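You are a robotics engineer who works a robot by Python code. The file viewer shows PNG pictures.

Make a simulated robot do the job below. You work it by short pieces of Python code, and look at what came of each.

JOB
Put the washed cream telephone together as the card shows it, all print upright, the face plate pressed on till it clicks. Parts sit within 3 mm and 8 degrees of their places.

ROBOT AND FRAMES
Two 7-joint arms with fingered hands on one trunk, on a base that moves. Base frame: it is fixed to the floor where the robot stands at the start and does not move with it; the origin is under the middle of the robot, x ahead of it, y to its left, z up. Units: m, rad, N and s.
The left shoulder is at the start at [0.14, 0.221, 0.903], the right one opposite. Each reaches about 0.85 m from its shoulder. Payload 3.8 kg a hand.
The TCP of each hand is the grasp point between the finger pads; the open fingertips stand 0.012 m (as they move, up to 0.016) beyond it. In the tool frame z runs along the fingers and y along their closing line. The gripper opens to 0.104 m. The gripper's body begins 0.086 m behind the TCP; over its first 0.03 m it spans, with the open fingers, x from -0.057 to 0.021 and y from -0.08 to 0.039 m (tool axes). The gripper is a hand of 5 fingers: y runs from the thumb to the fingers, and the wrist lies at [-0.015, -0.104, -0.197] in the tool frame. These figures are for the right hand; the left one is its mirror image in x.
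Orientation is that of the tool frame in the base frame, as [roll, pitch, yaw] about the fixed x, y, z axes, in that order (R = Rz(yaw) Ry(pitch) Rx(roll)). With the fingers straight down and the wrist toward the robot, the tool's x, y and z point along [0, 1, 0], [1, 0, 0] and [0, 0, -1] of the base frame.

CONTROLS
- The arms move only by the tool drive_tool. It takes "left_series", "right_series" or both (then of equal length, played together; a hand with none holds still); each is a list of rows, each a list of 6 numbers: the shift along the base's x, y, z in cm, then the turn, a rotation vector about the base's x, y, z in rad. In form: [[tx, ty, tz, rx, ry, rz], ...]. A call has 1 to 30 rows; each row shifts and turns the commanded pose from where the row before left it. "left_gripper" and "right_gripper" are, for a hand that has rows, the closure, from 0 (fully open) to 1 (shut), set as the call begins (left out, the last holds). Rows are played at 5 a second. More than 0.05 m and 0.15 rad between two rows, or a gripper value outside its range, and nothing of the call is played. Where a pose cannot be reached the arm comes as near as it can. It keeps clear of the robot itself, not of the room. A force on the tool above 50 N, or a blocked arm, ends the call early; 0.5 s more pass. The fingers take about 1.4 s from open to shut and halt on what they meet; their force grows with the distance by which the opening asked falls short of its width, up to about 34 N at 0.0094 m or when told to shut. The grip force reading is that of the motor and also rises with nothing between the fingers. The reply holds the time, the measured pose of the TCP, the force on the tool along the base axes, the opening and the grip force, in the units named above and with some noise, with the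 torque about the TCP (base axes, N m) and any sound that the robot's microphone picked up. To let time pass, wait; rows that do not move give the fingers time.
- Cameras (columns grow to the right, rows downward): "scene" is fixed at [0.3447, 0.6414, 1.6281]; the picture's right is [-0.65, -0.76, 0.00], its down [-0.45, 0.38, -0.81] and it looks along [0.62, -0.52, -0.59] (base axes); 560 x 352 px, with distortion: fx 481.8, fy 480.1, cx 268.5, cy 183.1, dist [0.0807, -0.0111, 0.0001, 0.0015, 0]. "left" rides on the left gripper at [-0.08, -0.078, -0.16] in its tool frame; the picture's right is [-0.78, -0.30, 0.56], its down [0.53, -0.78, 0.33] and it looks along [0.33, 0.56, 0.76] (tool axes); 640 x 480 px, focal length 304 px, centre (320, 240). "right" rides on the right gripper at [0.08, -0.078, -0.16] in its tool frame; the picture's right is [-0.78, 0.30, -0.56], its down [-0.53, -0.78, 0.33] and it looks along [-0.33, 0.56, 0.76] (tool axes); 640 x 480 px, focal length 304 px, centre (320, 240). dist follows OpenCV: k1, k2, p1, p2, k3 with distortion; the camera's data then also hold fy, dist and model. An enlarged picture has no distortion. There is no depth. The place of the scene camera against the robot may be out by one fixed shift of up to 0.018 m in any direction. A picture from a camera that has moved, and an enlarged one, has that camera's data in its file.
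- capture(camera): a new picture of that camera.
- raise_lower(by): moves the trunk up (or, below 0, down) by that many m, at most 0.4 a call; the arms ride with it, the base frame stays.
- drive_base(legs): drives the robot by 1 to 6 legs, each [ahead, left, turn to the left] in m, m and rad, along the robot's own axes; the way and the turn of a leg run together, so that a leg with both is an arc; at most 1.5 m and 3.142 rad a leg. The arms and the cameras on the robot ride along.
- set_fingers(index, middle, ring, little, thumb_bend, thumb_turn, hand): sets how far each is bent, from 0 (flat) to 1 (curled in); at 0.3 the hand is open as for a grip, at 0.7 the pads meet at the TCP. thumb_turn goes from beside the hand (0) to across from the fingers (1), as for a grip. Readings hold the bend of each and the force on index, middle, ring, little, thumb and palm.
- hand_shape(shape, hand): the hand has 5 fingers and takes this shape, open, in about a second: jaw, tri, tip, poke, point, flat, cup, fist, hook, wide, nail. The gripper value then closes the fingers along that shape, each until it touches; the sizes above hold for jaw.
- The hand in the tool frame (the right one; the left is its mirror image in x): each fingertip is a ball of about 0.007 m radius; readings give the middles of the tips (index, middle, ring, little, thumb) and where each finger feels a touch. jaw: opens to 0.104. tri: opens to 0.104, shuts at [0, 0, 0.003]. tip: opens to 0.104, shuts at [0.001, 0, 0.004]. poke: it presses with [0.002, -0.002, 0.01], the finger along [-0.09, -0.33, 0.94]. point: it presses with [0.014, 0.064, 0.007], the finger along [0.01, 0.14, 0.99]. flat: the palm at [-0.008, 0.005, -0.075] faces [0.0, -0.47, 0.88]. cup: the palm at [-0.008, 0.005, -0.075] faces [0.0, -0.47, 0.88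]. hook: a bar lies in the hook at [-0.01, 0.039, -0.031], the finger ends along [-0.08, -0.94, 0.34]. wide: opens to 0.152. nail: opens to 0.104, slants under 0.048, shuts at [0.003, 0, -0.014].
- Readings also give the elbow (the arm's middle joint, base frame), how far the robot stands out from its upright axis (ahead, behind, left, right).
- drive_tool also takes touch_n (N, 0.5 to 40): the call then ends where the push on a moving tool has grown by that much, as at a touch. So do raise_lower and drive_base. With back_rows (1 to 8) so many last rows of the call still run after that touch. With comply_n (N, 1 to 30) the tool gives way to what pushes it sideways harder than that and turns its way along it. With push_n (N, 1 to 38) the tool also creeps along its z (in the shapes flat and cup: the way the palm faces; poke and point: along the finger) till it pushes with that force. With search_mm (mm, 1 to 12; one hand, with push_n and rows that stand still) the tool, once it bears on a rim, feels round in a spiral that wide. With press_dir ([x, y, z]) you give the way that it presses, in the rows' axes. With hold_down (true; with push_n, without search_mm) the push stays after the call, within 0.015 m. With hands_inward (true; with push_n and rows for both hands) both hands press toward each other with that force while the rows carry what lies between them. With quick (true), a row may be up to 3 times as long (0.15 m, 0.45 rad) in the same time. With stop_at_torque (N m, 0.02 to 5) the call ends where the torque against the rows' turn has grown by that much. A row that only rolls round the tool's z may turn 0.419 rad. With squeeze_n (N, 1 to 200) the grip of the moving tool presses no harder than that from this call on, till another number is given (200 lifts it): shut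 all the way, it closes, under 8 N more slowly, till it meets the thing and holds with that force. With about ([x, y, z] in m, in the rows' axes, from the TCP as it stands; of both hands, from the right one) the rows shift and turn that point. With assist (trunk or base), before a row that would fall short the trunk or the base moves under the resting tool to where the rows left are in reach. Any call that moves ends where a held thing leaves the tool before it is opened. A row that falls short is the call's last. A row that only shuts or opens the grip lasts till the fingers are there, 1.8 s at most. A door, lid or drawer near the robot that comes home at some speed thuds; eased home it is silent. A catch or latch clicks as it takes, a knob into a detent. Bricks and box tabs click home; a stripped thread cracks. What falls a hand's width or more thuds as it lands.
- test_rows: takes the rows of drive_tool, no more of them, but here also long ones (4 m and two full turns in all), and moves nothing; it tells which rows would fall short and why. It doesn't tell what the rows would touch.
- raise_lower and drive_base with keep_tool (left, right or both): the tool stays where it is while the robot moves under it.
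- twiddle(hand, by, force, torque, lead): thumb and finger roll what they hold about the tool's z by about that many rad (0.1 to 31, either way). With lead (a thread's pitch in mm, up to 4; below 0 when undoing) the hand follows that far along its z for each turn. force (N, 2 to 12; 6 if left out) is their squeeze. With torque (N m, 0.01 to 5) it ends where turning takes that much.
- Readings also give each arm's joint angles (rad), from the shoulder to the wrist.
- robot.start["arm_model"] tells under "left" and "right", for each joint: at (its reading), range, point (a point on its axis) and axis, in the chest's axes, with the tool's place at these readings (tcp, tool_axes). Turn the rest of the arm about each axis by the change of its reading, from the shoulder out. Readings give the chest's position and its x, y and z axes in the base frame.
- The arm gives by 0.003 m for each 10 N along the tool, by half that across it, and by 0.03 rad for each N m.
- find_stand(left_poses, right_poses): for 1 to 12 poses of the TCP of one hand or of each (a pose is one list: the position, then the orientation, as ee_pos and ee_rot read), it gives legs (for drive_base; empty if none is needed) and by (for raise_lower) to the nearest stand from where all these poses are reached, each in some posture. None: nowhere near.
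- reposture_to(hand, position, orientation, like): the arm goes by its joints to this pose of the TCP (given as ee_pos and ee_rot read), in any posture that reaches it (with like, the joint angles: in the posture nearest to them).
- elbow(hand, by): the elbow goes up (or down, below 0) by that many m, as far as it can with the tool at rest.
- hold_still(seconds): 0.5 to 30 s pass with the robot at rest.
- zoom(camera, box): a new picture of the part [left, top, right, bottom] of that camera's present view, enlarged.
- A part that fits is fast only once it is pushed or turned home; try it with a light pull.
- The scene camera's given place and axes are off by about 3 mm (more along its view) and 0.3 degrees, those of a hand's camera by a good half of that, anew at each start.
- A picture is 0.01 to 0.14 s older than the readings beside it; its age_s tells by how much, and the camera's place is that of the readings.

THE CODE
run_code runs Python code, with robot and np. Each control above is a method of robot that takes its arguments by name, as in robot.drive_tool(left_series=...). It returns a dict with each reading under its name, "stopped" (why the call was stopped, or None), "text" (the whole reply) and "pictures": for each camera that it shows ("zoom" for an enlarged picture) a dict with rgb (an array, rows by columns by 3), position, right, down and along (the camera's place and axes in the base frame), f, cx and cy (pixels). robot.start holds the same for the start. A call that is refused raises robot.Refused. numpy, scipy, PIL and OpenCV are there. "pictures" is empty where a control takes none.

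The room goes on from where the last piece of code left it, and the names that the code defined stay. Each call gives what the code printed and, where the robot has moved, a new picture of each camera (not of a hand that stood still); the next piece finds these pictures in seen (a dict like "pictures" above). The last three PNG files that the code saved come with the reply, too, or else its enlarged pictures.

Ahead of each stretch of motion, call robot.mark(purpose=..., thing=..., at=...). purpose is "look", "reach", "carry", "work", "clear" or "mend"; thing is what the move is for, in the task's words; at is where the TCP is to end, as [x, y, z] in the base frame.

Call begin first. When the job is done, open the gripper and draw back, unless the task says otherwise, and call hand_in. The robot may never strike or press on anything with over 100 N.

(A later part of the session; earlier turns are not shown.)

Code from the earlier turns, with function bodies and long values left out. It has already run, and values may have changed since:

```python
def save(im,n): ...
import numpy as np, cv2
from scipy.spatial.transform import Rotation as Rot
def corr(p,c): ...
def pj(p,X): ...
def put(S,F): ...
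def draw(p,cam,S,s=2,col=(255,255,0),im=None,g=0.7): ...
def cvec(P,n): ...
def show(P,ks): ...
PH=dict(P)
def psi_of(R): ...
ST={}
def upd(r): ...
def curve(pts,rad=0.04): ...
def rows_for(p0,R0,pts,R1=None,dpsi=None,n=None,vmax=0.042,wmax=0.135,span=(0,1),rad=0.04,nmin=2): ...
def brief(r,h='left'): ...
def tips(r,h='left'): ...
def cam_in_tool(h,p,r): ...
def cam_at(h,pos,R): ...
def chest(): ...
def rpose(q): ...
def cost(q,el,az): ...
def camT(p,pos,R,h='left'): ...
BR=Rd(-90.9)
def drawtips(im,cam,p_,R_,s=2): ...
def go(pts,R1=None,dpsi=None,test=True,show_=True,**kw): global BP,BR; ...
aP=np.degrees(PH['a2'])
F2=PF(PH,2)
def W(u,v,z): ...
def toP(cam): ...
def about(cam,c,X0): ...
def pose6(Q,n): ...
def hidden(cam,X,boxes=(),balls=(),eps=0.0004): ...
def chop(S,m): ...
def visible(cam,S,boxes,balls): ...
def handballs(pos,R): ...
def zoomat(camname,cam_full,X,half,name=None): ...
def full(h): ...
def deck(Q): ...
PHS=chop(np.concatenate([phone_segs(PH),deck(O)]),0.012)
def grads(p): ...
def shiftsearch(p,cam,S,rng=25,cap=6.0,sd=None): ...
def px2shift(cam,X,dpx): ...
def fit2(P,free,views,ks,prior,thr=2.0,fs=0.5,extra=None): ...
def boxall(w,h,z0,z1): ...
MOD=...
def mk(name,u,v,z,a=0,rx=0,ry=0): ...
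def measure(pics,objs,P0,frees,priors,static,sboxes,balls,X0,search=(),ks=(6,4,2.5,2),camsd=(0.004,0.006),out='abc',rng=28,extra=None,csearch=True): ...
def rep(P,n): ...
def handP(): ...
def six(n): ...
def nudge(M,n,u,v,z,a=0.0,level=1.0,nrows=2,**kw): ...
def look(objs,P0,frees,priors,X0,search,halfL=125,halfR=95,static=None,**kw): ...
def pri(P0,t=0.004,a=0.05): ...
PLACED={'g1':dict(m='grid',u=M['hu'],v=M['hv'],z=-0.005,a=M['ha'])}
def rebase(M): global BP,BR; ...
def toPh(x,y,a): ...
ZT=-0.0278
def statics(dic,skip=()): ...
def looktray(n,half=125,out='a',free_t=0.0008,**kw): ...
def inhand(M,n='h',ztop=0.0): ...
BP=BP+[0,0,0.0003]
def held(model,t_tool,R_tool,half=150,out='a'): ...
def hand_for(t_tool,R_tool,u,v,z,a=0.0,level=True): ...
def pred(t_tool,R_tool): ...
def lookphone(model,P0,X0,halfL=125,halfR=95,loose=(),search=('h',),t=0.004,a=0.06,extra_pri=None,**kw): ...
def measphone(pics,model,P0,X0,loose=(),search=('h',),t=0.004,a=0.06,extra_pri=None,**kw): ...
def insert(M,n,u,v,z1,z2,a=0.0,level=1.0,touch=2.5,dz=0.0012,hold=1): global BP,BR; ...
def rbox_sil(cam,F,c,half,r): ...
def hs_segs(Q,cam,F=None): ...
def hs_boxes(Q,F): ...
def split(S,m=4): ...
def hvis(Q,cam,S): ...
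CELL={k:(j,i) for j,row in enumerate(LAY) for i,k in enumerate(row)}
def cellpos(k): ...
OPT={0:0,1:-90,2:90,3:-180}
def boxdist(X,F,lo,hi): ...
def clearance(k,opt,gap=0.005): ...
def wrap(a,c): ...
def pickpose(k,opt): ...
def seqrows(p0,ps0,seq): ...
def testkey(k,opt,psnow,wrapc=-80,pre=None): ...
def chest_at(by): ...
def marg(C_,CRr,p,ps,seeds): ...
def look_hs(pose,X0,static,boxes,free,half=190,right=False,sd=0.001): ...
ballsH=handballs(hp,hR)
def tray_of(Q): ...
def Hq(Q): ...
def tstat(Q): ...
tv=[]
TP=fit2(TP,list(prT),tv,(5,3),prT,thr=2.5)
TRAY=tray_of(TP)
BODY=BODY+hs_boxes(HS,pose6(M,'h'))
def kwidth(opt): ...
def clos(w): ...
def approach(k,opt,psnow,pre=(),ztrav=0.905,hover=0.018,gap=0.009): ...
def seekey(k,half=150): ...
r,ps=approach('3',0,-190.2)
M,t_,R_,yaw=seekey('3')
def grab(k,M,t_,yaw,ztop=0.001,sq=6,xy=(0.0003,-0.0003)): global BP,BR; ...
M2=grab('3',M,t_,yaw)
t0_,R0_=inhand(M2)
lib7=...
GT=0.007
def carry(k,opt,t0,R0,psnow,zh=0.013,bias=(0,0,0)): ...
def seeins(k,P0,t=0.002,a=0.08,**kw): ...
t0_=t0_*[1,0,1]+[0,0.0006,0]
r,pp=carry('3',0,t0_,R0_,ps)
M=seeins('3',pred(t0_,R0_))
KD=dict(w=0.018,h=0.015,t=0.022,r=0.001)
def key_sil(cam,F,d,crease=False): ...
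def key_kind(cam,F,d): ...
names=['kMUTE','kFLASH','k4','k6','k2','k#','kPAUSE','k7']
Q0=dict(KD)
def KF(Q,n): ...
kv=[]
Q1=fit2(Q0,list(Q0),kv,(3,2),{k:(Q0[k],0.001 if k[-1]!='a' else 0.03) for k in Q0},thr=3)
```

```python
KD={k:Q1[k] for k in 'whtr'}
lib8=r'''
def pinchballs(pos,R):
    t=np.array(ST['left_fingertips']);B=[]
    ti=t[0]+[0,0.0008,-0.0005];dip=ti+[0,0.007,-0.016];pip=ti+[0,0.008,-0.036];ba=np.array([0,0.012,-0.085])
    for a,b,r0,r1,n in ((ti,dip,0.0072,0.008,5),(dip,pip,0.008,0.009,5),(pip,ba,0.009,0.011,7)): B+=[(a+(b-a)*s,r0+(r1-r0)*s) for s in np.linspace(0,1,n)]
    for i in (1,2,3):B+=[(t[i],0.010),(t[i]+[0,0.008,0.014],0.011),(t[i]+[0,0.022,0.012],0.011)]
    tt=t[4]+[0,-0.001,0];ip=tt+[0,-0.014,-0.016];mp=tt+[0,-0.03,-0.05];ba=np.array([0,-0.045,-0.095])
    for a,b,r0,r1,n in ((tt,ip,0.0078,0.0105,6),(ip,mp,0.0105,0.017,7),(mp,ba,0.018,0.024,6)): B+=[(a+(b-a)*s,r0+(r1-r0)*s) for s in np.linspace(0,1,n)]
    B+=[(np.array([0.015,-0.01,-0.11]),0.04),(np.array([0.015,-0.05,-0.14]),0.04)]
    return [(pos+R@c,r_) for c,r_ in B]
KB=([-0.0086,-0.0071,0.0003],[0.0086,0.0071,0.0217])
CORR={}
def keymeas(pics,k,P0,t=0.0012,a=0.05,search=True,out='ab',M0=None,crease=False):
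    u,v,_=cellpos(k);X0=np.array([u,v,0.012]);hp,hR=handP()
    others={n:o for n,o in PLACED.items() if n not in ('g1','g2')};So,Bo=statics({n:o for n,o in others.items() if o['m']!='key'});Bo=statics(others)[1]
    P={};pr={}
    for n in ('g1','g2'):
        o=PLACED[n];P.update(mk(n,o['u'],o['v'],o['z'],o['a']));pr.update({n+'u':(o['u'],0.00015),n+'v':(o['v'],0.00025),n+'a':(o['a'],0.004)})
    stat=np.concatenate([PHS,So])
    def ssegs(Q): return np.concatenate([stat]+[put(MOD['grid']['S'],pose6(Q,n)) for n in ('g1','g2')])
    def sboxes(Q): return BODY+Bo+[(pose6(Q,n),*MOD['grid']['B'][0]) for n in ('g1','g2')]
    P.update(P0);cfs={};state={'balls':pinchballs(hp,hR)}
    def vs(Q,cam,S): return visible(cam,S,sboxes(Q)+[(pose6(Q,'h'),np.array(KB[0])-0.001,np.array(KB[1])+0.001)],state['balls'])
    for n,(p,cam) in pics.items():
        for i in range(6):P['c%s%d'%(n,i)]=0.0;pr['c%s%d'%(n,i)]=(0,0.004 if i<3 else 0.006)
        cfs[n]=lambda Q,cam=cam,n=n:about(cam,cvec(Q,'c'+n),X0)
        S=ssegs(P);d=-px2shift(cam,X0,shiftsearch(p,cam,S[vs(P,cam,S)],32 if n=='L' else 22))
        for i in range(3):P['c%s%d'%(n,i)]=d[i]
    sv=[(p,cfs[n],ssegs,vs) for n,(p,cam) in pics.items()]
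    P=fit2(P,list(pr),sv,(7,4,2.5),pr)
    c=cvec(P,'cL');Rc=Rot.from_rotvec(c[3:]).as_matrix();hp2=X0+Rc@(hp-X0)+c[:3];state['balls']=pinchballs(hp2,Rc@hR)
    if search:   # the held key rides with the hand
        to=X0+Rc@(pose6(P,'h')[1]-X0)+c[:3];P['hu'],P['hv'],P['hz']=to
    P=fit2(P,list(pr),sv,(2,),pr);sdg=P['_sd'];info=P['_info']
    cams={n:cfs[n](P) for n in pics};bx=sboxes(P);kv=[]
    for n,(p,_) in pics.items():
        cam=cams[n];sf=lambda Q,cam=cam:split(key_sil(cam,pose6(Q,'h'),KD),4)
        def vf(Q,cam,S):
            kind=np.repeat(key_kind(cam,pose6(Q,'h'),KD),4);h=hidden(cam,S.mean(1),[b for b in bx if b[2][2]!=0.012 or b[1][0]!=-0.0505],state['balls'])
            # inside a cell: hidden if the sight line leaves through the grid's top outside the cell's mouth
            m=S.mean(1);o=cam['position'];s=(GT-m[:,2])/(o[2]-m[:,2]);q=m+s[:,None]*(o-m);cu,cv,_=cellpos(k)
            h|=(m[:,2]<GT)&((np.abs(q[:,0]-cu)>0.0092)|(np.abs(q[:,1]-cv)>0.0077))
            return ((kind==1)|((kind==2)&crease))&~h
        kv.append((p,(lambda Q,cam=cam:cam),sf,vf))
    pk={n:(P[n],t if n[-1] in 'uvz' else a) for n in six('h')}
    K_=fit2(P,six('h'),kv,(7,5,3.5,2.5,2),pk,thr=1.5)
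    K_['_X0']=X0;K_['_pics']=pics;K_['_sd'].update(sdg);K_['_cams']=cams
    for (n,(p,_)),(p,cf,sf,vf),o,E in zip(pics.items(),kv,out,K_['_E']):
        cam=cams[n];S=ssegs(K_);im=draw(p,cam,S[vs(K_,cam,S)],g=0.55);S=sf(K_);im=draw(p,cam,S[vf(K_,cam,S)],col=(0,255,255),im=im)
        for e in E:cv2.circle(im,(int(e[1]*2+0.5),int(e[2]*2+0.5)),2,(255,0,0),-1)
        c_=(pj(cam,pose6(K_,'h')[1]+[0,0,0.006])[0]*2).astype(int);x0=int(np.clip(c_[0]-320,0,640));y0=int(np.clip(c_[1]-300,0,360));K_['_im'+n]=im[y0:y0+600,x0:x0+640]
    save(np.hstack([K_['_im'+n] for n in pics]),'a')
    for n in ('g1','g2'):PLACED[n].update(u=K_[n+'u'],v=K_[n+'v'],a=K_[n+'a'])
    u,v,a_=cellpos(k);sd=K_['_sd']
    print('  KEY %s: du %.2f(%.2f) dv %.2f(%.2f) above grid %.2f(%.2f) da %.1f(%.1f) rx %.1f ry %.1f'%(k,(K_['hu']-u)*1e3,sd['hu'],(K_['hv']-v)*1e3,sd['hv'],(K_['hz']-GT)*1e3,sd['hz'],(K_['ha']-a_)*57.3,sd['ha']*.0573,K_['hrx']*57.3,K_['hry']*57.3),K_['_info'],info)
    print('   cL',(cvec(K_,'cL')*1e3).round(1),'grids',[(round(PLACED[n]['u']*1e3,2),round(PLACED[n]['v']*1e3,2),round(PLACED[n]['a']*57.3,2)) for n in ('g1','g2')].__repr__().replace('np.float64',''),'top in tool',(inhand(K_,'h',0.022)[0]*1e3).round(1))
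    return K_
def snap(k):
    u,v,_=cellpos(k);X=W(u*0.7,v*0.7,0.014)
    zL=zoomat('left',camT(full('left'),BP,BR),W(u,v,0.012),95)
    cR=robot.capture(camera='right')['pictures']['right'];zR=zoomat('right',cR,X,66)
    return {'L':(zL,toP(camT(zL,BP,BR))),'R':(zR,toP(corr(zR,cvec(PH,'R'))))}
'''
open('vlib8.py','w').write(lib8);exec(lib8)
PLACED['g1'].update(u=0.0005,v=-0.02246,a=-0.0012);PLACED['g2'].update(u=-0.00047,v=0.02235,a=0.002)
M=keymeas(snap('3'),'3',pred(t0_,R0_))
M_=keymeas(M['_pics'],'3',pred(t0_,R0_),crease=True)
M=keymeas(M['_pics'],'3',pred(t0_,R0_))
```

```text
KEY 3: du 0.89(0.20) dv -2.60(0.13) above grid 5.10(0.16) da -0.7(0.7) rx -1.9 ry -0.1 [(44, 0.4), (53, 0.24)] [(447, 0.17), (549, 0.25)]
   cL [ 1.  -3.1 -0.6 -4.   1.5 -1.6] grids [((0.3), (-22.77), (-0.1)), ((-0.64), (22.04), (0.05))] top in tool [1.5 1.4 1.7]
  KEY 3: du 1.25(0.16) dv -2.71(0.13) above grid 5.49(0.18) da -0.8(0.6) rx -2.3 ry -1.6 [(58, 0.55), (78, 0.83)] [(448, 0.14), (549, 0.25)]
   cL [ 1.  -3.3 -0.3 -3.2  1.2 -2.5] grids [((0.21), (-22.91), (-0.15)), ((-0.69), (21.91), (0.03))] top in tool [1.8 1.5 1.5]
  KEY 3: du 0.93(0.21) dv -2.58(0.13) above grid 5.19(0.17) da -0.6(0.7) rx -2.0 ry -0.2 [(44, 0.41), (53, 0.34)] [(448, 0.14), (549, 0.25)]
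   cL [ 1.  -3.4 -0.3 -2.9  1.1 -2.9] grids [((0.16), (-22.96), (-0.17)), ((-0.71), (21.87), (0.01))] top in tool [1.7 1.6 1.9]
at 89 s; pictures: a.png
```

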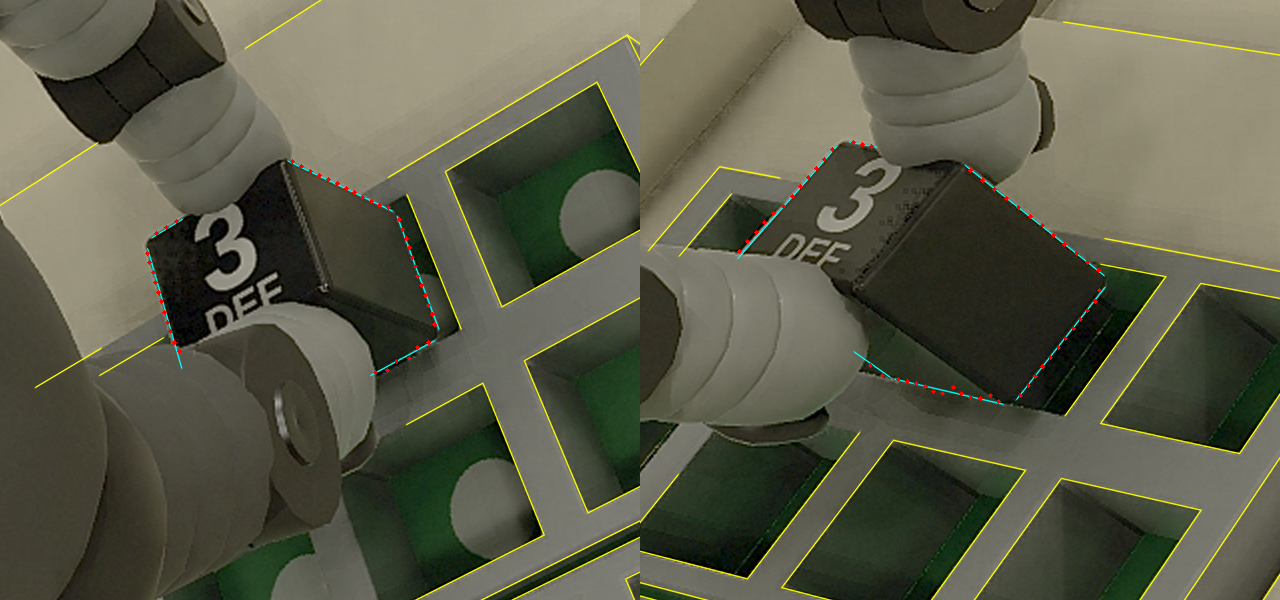

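```python
GREF={'g1':dict(m='grid',u=0.0004,v=-0.0226,z=-0.005,a=-0.0015),'g2':dict(m='grid',u=-0.00055,v=0.0222,z=-0.005,a=0.001)}
def km(k,P0,pics=None,**kw):
    for n in GREF:PLACED[n]=dict(GREF[n])
    return keymeas(snap(k) if pics is None else pics,k,P0,**kw)
def nextpred(M):
    "where the key is expected, in the believed frame, after the hand has moved"
    t,R=M['_inhand'];return pred(t,R)
def aim(k,M,h=0.0012,level=None):
    u,v,a=cellpos(k);M['_inhand']=inhand(M)
    if level is None: level=0.7 if max(abs(M['hrx']),abs(M['hry']))>np.radians(2.5) else 0.0
    nudge(M,'h',u,v,GT+h,a,level=level,nrows=2,show_=False)
    return km(k,nextpred(M))
M=km('3',pred(t0_,R0_),M['_pics'])
M=aim('3',M)
```

```text
KEY 3: du 0.90(0.20) dv -2.60(0.13) above grid 5.12(0.16) da -0.7(0.7) rx -1.9 ry -0.1 [(44, 0.43), (52, 0.23)] [(448, 0.15), (549, 0.25)]
   cL [ 1.  -3.2 -0.4 -3.7  1.4 -2.1] grids [((0.25), (-22.84), (-0.13)), ((-0.66), (21.98), (0.03))] top in tool [1.6 1.5 1.8]
  KEY 3: du -0.75(0.18) dv -0.83(0.12) above grid 2.50(0.16) da -0.1(0.7) rx -2.1 ry -0.1 [(44, 0.25), (54, 0.21)] [(444, 0.18), (567, 0.25)]
   cL [ 0.3 -4.1  1.  -2.2  2.3 -5.4] grids [((0.27), (-22.86), (-0.12)), ((-0.65), (21.96), (0.04))] top in tool [1.7 1.6 1.9]
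at 89 s; pictures: scene, left, a.png
```

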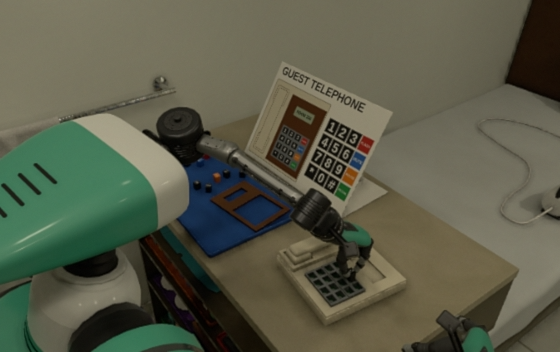

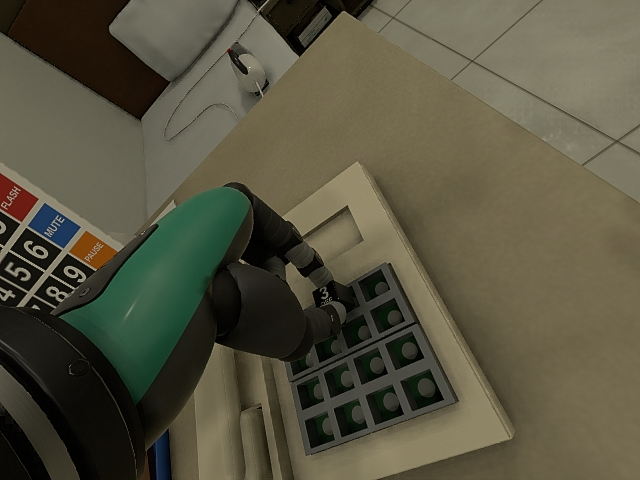

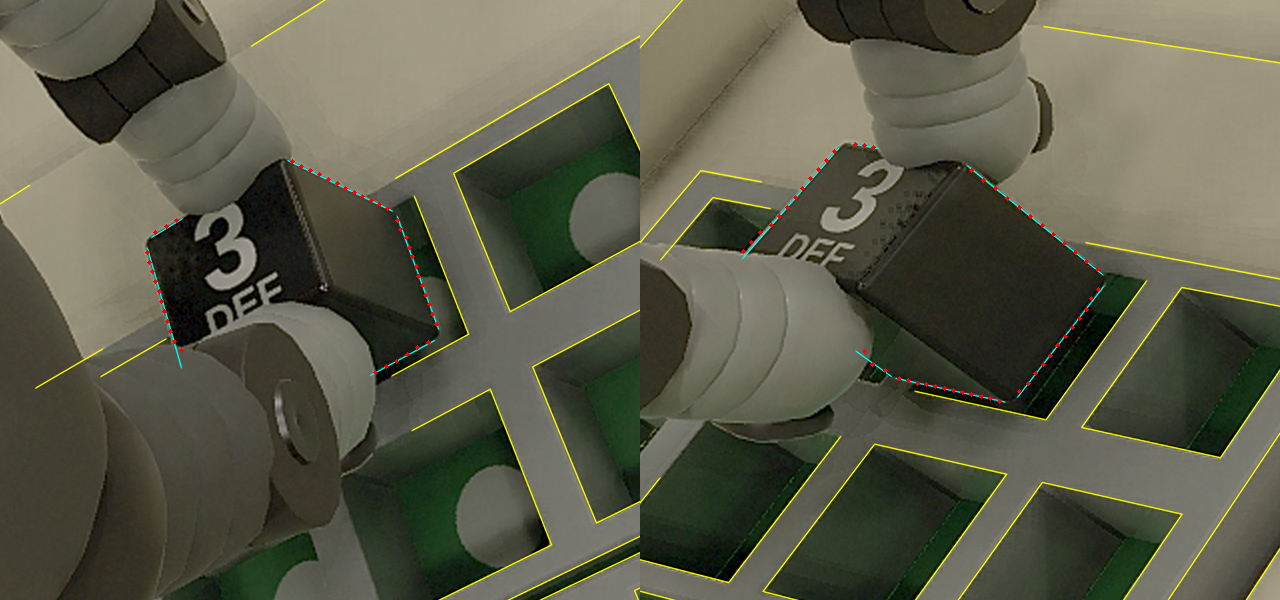

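```python
q_a=np.array(ST['left_joint angles'])
M=aim('3',M,0.0007);print(np.array(ST['left_joint angles'])-q_a,ST['time'])
```

```text
KEY 3: du 1.00(0.21) dv -0.23(0.15) above grid -0.26(0.19) da 0.3(0.7) rx -2.3 ry -1.7 [(39, 0.34), (45, 0.22)] [(437, 0.17), (540, 0.25)]
   cL [ 0.7 -4.2 -0.2 -2.7  1.4 -6.1] grids [((0.25), (-22.87), (-0.12)), ((-0.68), (21.94), (0.06))] top in tool [1.7 1.5 1.7]
[-0.005 -0.006 -0.002 -0.005 -0.006  0.002  0.002] 90.1
at 90 s; pictures: scene, a.png
```

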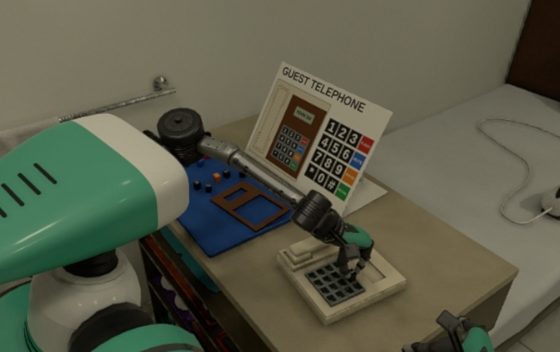

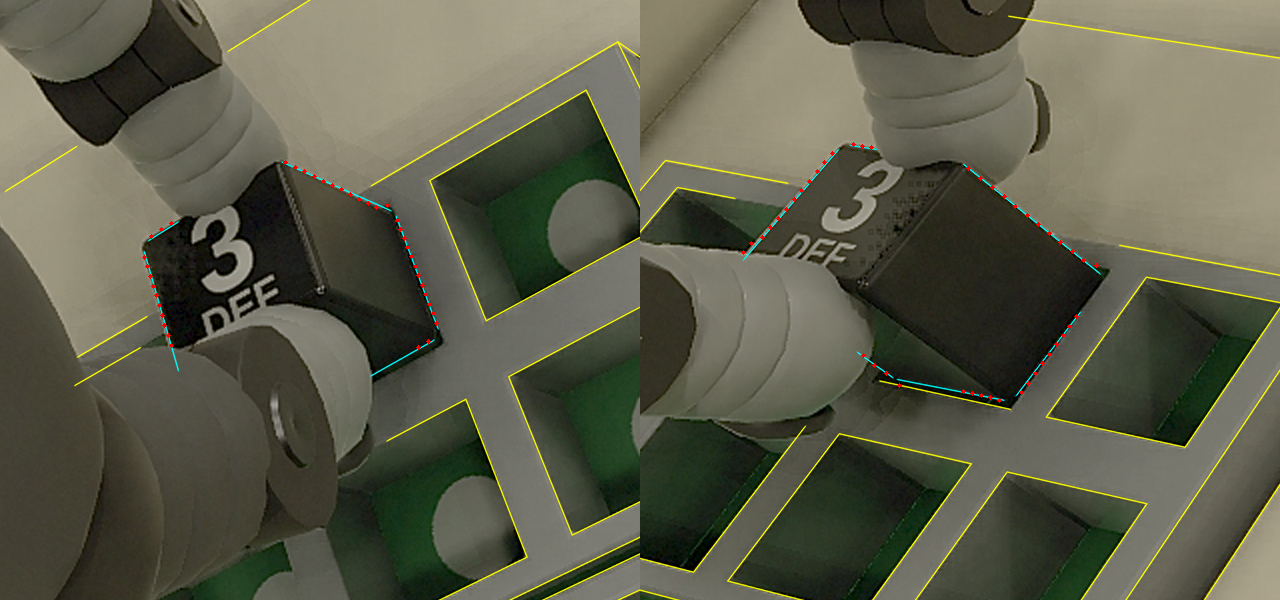

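```python
def push_in(k,M,depth,du=None,dv=None,touch=2.0,dz=0.0015):
    global BP
    u,v,a=cellpos(k);M['_inhand']=inhand(M)
    du=(u-M['hu']) if du is None else du;dv=(v-M['hv']) if dv is None else dv
    d=F2[0]@np.array([du,dv,0]);h=M['hz']-GT+depth;m=max(2,int(np.ceil(h/dz)))
    rows=[[d[0]*100,d[1]*100,0,0,0,0]]*int(np.hypot(du,dv)>0.00012)+[[0,0,-h/m*100,0,0,0]]*m+[[0]*6]
    if np.hypot(du,dv)<=0.00012:d*=0
    r=upd(robot.drive_tool(left_series=rows,touch_n=touch));BP=BP+d-[0,0,h]
    print('  push',r['stopped'],r['left_wrist_force'],r.get('left_touch'))
    return km(k,nextpred(M))
M=push_in('3',M,0.006,du=-0.0005,dv=0.0001)
```

```text
push None [-0.3, 0.1, -0.2] [[-0.001, 0.0078, 0.0041], None, None, None, [0.0004, -0.0069, 0.0028]]
  KEY 3: du -0.25(0.42) dv 0.13(0.38) above grid -5.07(0.22) da 0.5(1.3) rx -1.4 ry -1.1 [(25, 0.25), (21, 0.16)] [(428, 0.17), (507, 0.28)]
   cL [ 0.2 -3.6  1.  -2.3  1.8 -6. ] grids [((0.26), (-22.89), (-0.13)), ((-0.69), (22.06), (0.1))] top in tool [1.7 1.  1.9]
at 91 s; pictures: scene, left, a.png
```

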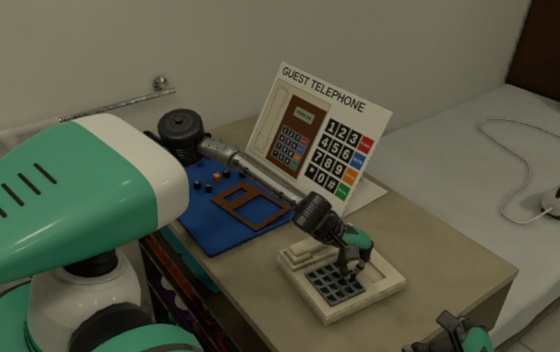

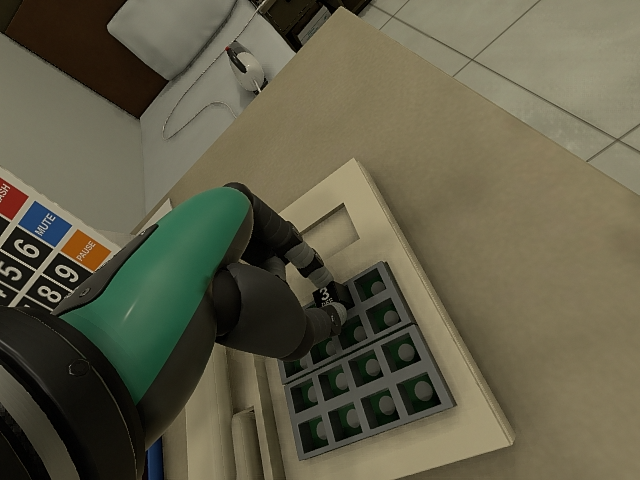

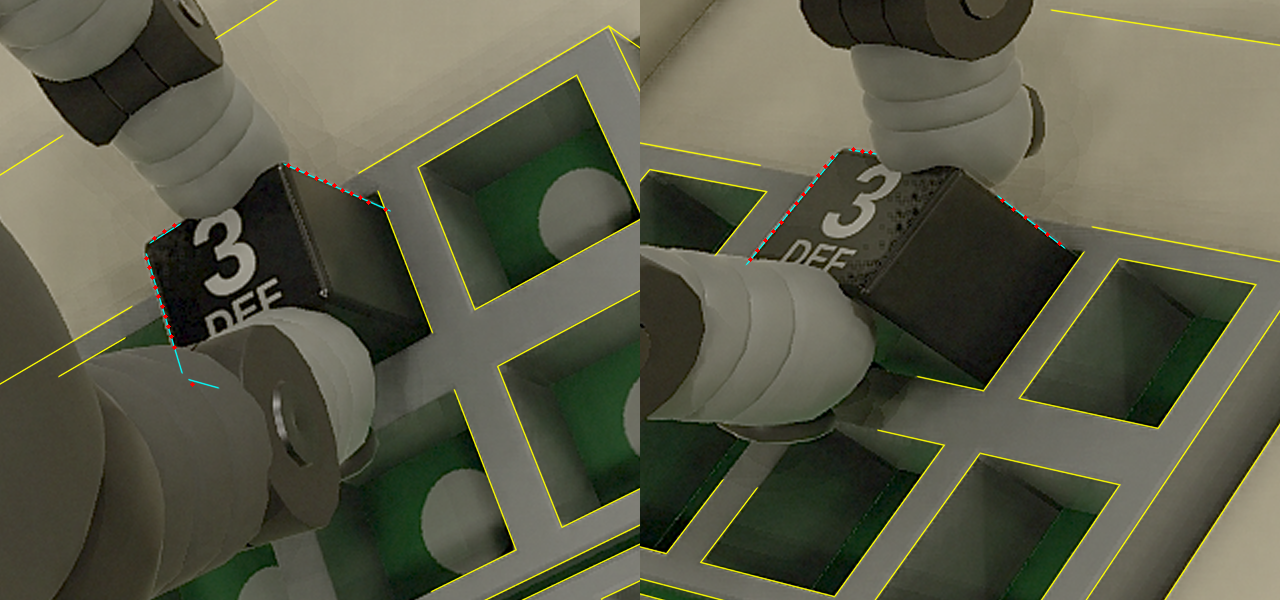

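```python
def release(k,M,opt,gap=0.007):
    rebase(M);robot.mark(purpose='clear',thing='key '+k,at=[float(x) for x in BP+[0,0,0.02]])
    r=upd(robot.drive_tool(left_series=[[0]*6],left_gripper=clos(kwidth(opt)+gap)))
    u,v,a=cellpos(k);M=km(k,mk('h',u,v,-0.005,a),search=False,t=0.001,a=0.03)
    ok=abs(M['hz']+0.005)<0.001 and min(i[0] for i in M['_info'])>8 and max(i[1] or 9 for i in M['_info'])<0.9
    print('  seated' if ok else '  CHECK',r['left_gripper_width'],r.get('left_touch'),r.get('sound'))
    if ok:PLACED['k'+k]=dict(m='key',u=u,v=v,z=-0.005,a=a);rebase(M)
    return M,ok
M,ok=release('3',M,0)
```

```text
KEY 3: du -0.12(0.44) dv -0.15(0.35) above grid -12.31(0.24) da 0.5(0.7) rx -0.1 ry 0.1 [(33, 0.22), (35, 0.16)] [(407, 0.17), (493, 0.29)]
   cL [-0.1  0.1 -0.1 -1.8  2.  -6. ] grids [((0.27), (-22.91), (-0.16)), ((-0.68), (22.15), (0.1))] top in tool [1.  0.2 9. ]
  seated 0.0195 None None
at 93 s; pictures: scene, left, a.png
```

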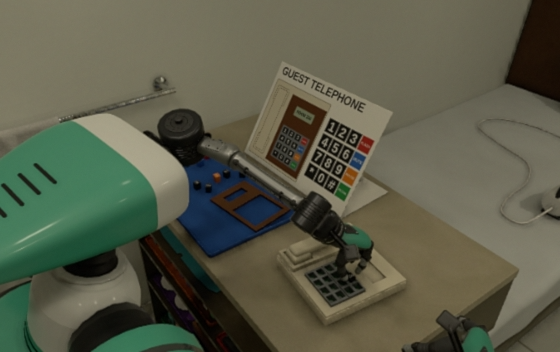

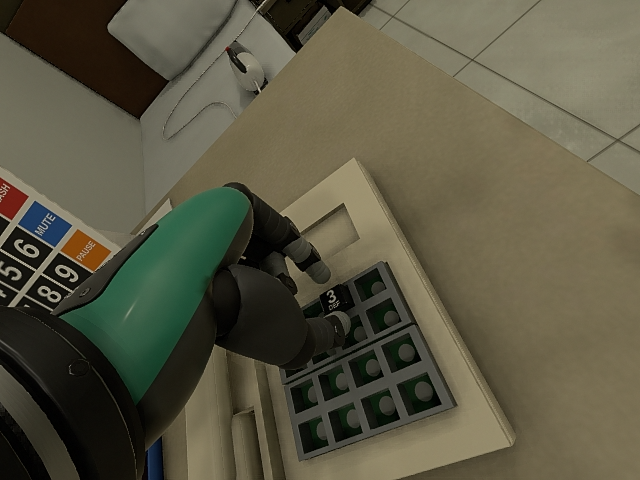

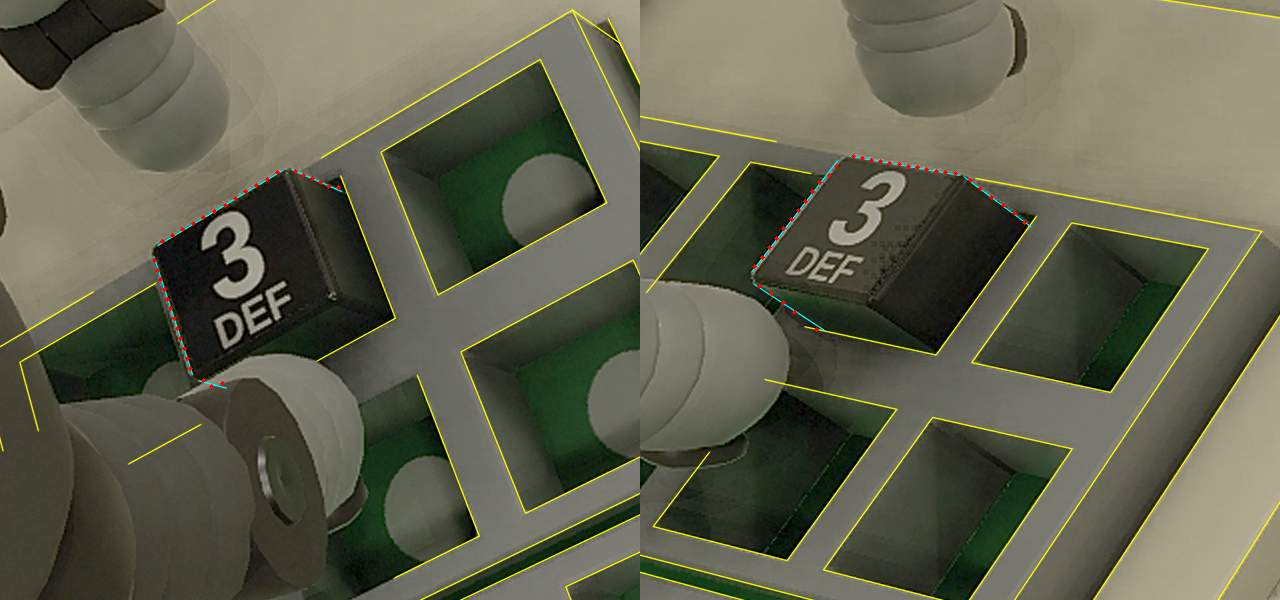

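```python
OFF=np.zeros(3);OFFP={0:[np.array([0.0009,0.0004,-0.0008])]};OFFP={0:[np.zeros(3)]}
def rebase(M):
    global BP,BR,OFF
    hp,hR=handP();c=cvec(M,'cL');Rc=Rot.from_rotvec(c[3:]).as_matrix();new=M['_X0']+Rc@(hp-M['_X0'])+c[:3]
    OFF=OFF+(new-hp);BP=W(*new)
    for i in range(3):M['cL%d'%i]=0.0
def grab(k,M,t_,yaw,ztop=0.0007,sq=6,xy=(0.0,0.0005)):
    global BP,BR
    rebase(M);Rz=Rot.from_euler('z',-yaw,degrees=True).as_matrix()
    tg=BP+BR@t_-Rz@BR@np.array([xy[0],xy[1],ztop]);d=tg-BP
    rows=[[d[0]*60,d[1]*60,-0.3,0,0,np.radians(-yaw)*0.6],[d[0]*40,d[1]*40,-0.4,0,0,np.radians(-yaw)*0.4],[0,0,(d[2]+0.007)*60,0,0,0],[0,0,(d[2]+0.007)*40,0,0,0]]
    r=upd(robot.drive_tool(left_series=rows,touch_n=3));BP=tg;BR=Rz@BR
    if r['stopped']: brief(r);return None
    M=looktray('k'+k,150,free_t=0.0004,ks=(5,3,2),rng=12,out='b');t1,_=inhand(M,'h',0.022);print('before closing',(t1*1e3).round(2),(cvec(M,'cL')*1e3).round(1))
    if not(-0.0015<t1[2]-ztop<0.0011) or abs(t1[0]-xy[0])>0.002 or abs(t1[1]-xy[1])>0.0025: print('NOT CLOSED');return None
    rebase(M)
    r=upd(robot.drive_tool(left_series=[[0,0,0,0,0,0]],left_gripper=1.0,squeeze_n=sq));print('  grip',r['left_gripper_width'],r['left_grip_force'],r.get('left_touch'))
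    return M
pp=psi_of(BR)
r,ps=approach('1',2,pp,ztrav=0.912)
M,t_,R_,yaw=seekey('1')
```

```text
rows 22 t 97.8 stop None pos [1.4725, -0.0064, 0.8422] psi -46.9 tilt [ 0.02 -0.02] F [-0.1, 0.2, -0.6] w 0.0241 grip 0.1
  q [2.128, 1.447, -1.859, 1.393, 1.107, -1.129, 0.92] elbow [1.3987, 0.4063, 1.0409] chest [0.9069, 0.5661, 1.0443]
   left joints allow a turn about the tool's z of : [1.396, -1.396]
key top in tool [ 3.71 -1.57 15.62] yaw 1.83 vs map 0.26 -0.21 -2.10 cL [ 1.2  3.7 -2.4 -1.2  0.3 -4.8] [(477, 0.6)]
at 98 s; pictures: scene, left, a.png
```

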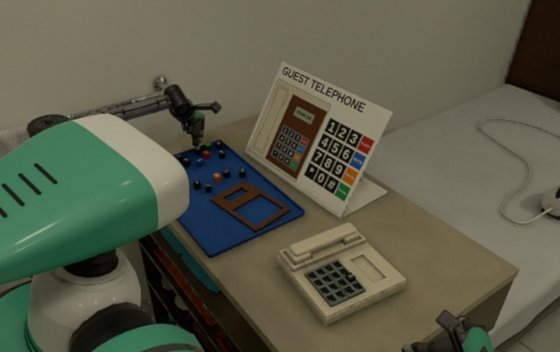

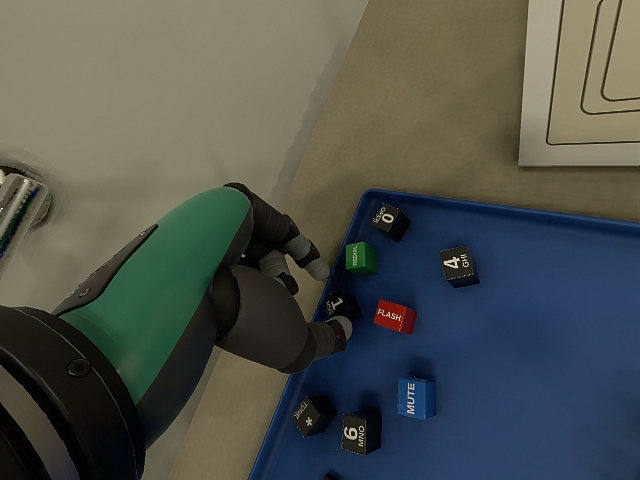

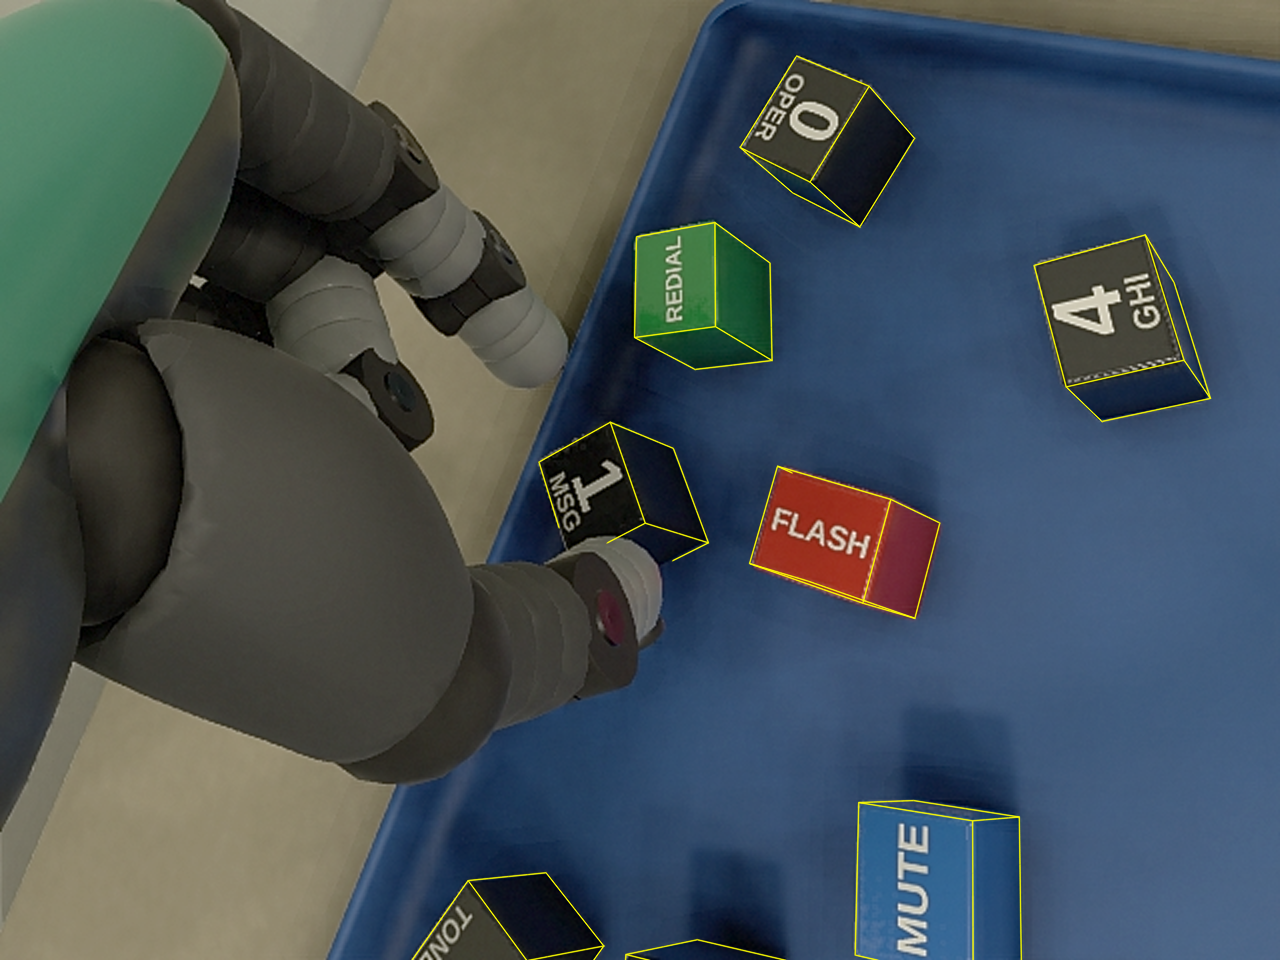

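```python
def pick_carry(k,opt,M,t_,yaw,ps,zh=0.012,**kw):
    global t0_,R0_
    M2=grab(k,M,t_,yaw,**kw)
    if M2 is None: return None
    t0_,R0_=inhand(M2);tc=ST.get('left_touch')
    if not tc or tc[0] is None or tc[4] is None or ST['left_grip_force']<3: print('NO GRIP');return None
    t0_=t0_*[1,0,1]+[0,0.0009,0.0003]
    bias=np.mean(OFFP[opt][-2:],0)-OFF if opt in OFFP else np.zeros(3)
    r,pp=carry(k,opt,t0_,R0_,wrap(psi_of(BR),ps),zh=zh,bias=bias)
    if r is None:return None
    TRAY.pop('k'+k);print('  bias',(bias*1e3).round(1),r.get('left_touch'))
    M=km(k,pred(t0_,R0_));hp,_=handP();c=cvec(M,'cL')
    OFFP.setdefault(opt,[]).append(OFF+M['_X0']+Rot.from_rotvec(c[3:]).as_matrix()@(hp-M['_X0'])+c[:3]-hp)
    return M
M=pick_carry('1',2,M,t_,yaw*0.7,ps)
```

```text
before closing [-1.11  1.06  1.75] [-0.4 -1.   1.1  2.2 -1.2 -3.5]
  grip 0.0132 6.6 [[-0.0005, 0.009, 0.0039], None, None, None, [-0.0002, -0.0088, 0.0028]]
rows 23 t 105.5 stop None pos [0.8382, 0.0405, 0.8695] psi -12.8 tilt [0.23 0.07] F [0.0, 0.5, 0.0] w 0.0132 grip 5.9
  q [2.073, -0.11, -1.789, 0.991, 1.484, -2.011, 2.449] elbow [1.0296, 0.2285, 1.0852] chest [0.9064, 0.5656, 1.0396]
   left_touch : [[-0.0007, 0.0088, 0.0043], None, None, None, [-0.0003, -0.0095, 0.0029]]
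   left joints allow a turn about the tool's z of : [4.014, -0.349]
  bias [0. 0. 0.] [[-0.0007, 0.0088, 0.0043], None, None, None, [-0.0003, -0.0095, 0.0029]]
  KEY 1: du -0.18(0.21) dv -1.33(0.10) above grid 6.14(0.17) da -0.8(0.6) rx 0.1 ry -1.3 [(49, 0.17), (41, 0.25)] [(243, 0.18), (628, 0.23)]
   cL [-1.1 -2.   0.7 -1.  -1.2 -5.5] grids [((0.41), (-22.89), (-0.1)), ((-0.58), (22.18), (0.16))] top in tool [-1.7  0.4  1.6]
at 106 s; pictures: scene, left, b.png, a.png
```

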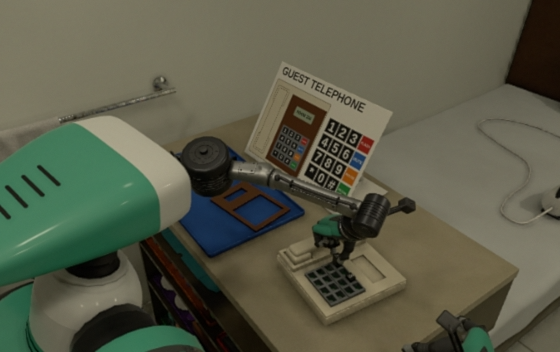

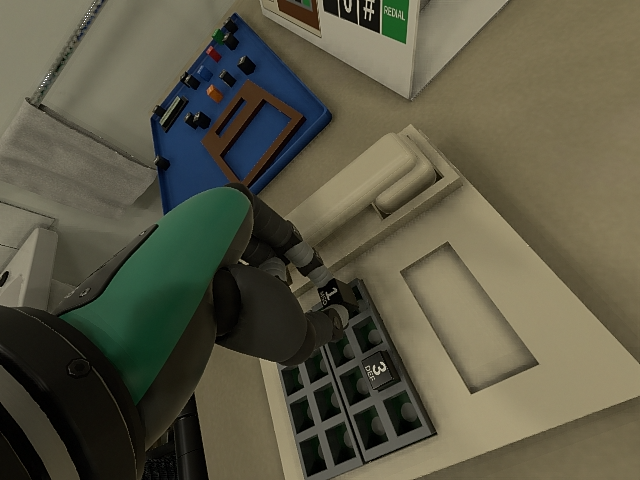

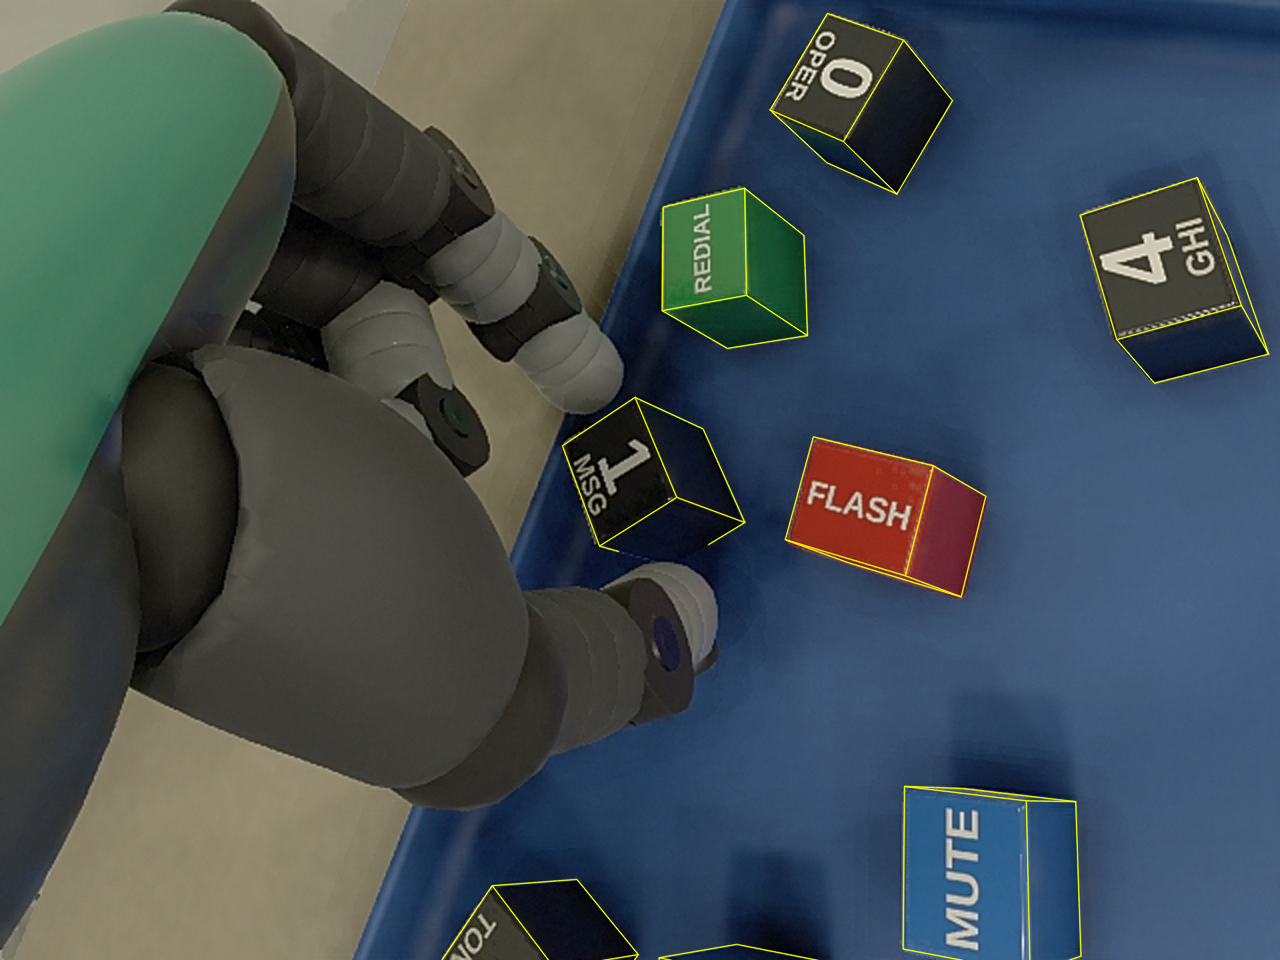

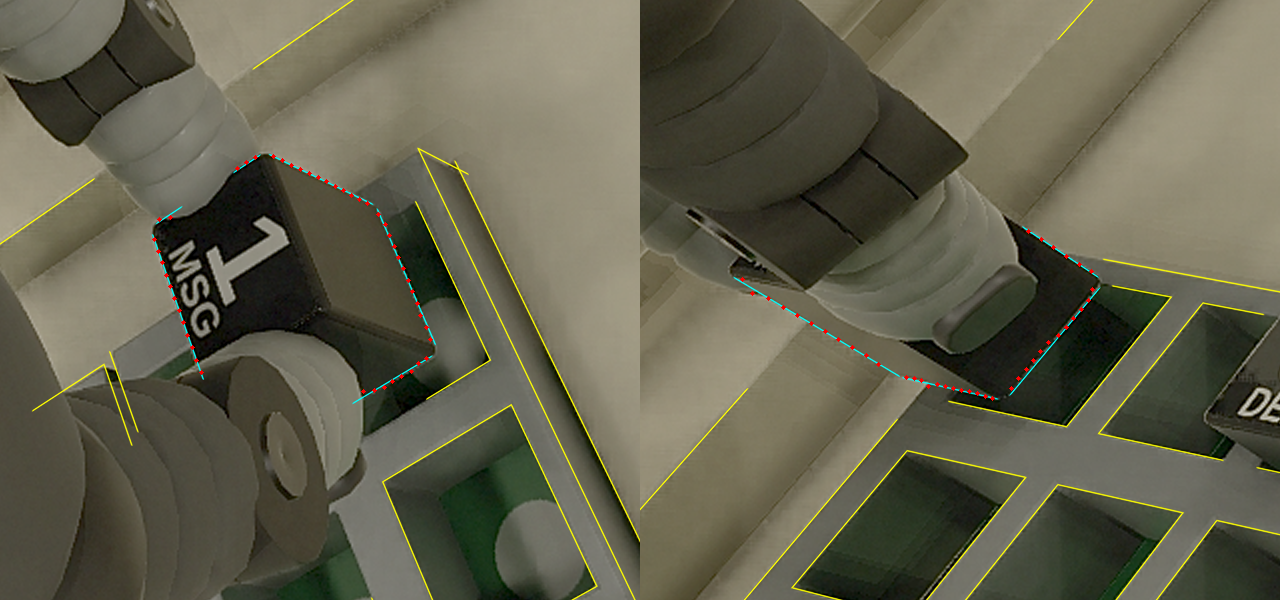

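```python
def err(k,M):
    u,v,a=cellpos(k);return M['hu']-u,M['hv']-v,M['hz']-GT,M['ha']-a
def aim(k,M,h=0.0014,level=None):
    global BP,BR
    u,v,a=cellpos(k);M['_inhand']=inhand(M)
    if level is None: level=0.7 if max(abs(M['hrx']),abs(M['hry']))>np.radians(3) else 0.0
    if abs(M['ha']-a)<np.radians(1.0):a=M['ha']
    Ro,to=pose6(M,'h');Rt=Rot.from_euler('xyz',[M['hrx']*(1-level),M['hry']*(1-level),a]).as_matrix();tt=np.array([u,v,GT+h])
    hp,hR=handP();c=cvec(M,'cL');ht=M['_X0']+Rot.from_rotvec(c[3:]).as_matrix()@(hp-M['_X0'])+c[:3]
    dR=Rt@Ro.T;d=F2[0]@(tt+dR@(ht-to)-ht);Rw=F2[0]@dR@F2[0].T;row=np.r_[d*100,Rot.from_matrix(Rw).as_rotvec()]
    r=upd(robot.drive_tool(left_series=[list(row*0.6),list(row*0.4),[0]*6]));BP=BP+d;BR=Rw@BR
    t,R=M['_inhand'];M2=km(k,pred(t,R),t=0.0004,a=0.02)
    return M2
M=aim('1',M)
```

```text
KEY 1: du -0.07(0.16) dv 0.18(0.08) above grid 2.25(0.14) da -0.7(0.5) rx 0.2 ry -1.7 [(50, 0.24), (42, 0.23)] [(223, 0.16), (627, 0.24)]
   cL [-1.4 -1.8  1.5 -1.5 -0.2 -5.4] grids [((0.41), (-22.88), (-0.1)), ((-0.57), (22.19), (0.17))] top in tool [-1.7  0.4  1.6]
at 106 s; pictures: scene, left, a.png
```

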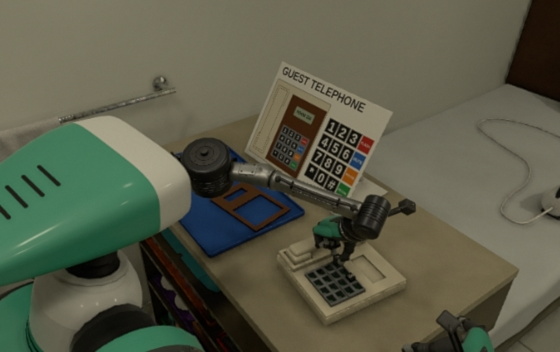

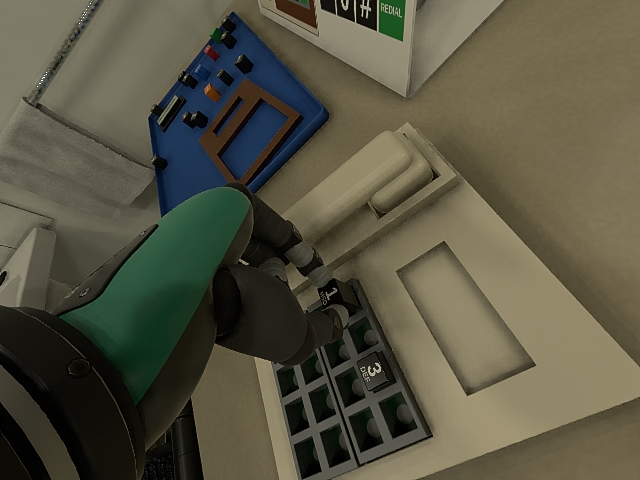

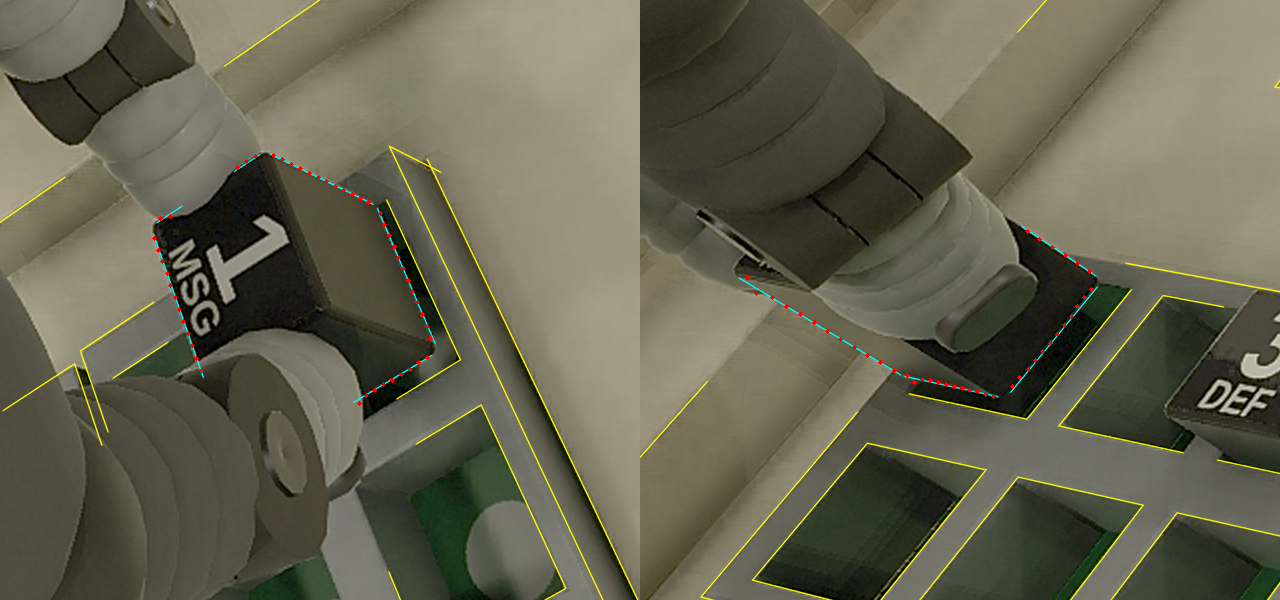

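```python
def push_in(k,M,depth,touch=2.0,dz=0.0018,gain=0.8):
    global BP
    eu,ev,h,_=err(k,M);M['_inhand']=inhand(M)
    d=-gain*(F2[0]@np.array([eu,ev,0]))*(np.hypot(eu,ev)>0.00025);h=h+depth;m=max(2,int(np.ceil(h/dz)))
    rows=[[0,0,-h/m*100,0,0,0] for _ in range(m)]
    if d.any(): rows=[[d[0]*100,d[1]*100,0,0,0,0]]+rows
    r=upd(robot.drive_tool(left_series=rows,touch_n=touch));BP=BP+d-[0,0,h]
    print('  push',r['stopped'],r['left_wrist_force'],r.get('left_touch'))
    M2=km(k,nextpred(M),t=0.0006,a=0.04);M2['_stopped']=r['stopped'];return M2
M=push_in('1',M,0.006)
if err('1',M)[2]<-0.0035 and not M['_stopped']: M,ok=release('1',M,2)
```

```text
push None [-0.5, 0.4, 0.1] [[0.0, 0.0093, 0.0046], None, None, None, [0.0005, -0.0084, 0.0022]]
  KEY 1: du 0.15(0.43) dv 0.34(0.36) above grid -7.10(0.36) da -0.7(1.4) rx 0.2 ry -1.2 [(22, 0.51), (7, 0.3)] [(190, 0.13), (615, 0.23)]
   cL [-1.4 -1.6  0.6 -2.   0.1 -5. ] grids [((0.42), (-22.86), (-0.07)), ((-0.58), (21.99), (0.14))] top in tool [-1.4 -0.   1.8]
  KEY 1: du 0.40(0.46) dv 0.37(0.38) above grid -12.90(0.37) da 0.5(1.0) rx -0.3 ry 0.2 [(31, 0.24), (6, 0.1)] [(224, 0.13), (591, 0.24)]
   cL [ 0.2  0.1 -0.2 -3.6  0.9 -5.3] grids [((0.42), (-22.82), (-0.08)), ((-0.57), (22.08), (0.06))] top in tool [-1.7 -0.6  7.4]
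  CHECK 0.0218 None None
at 109 s; pictures: scene, left, a.png
```

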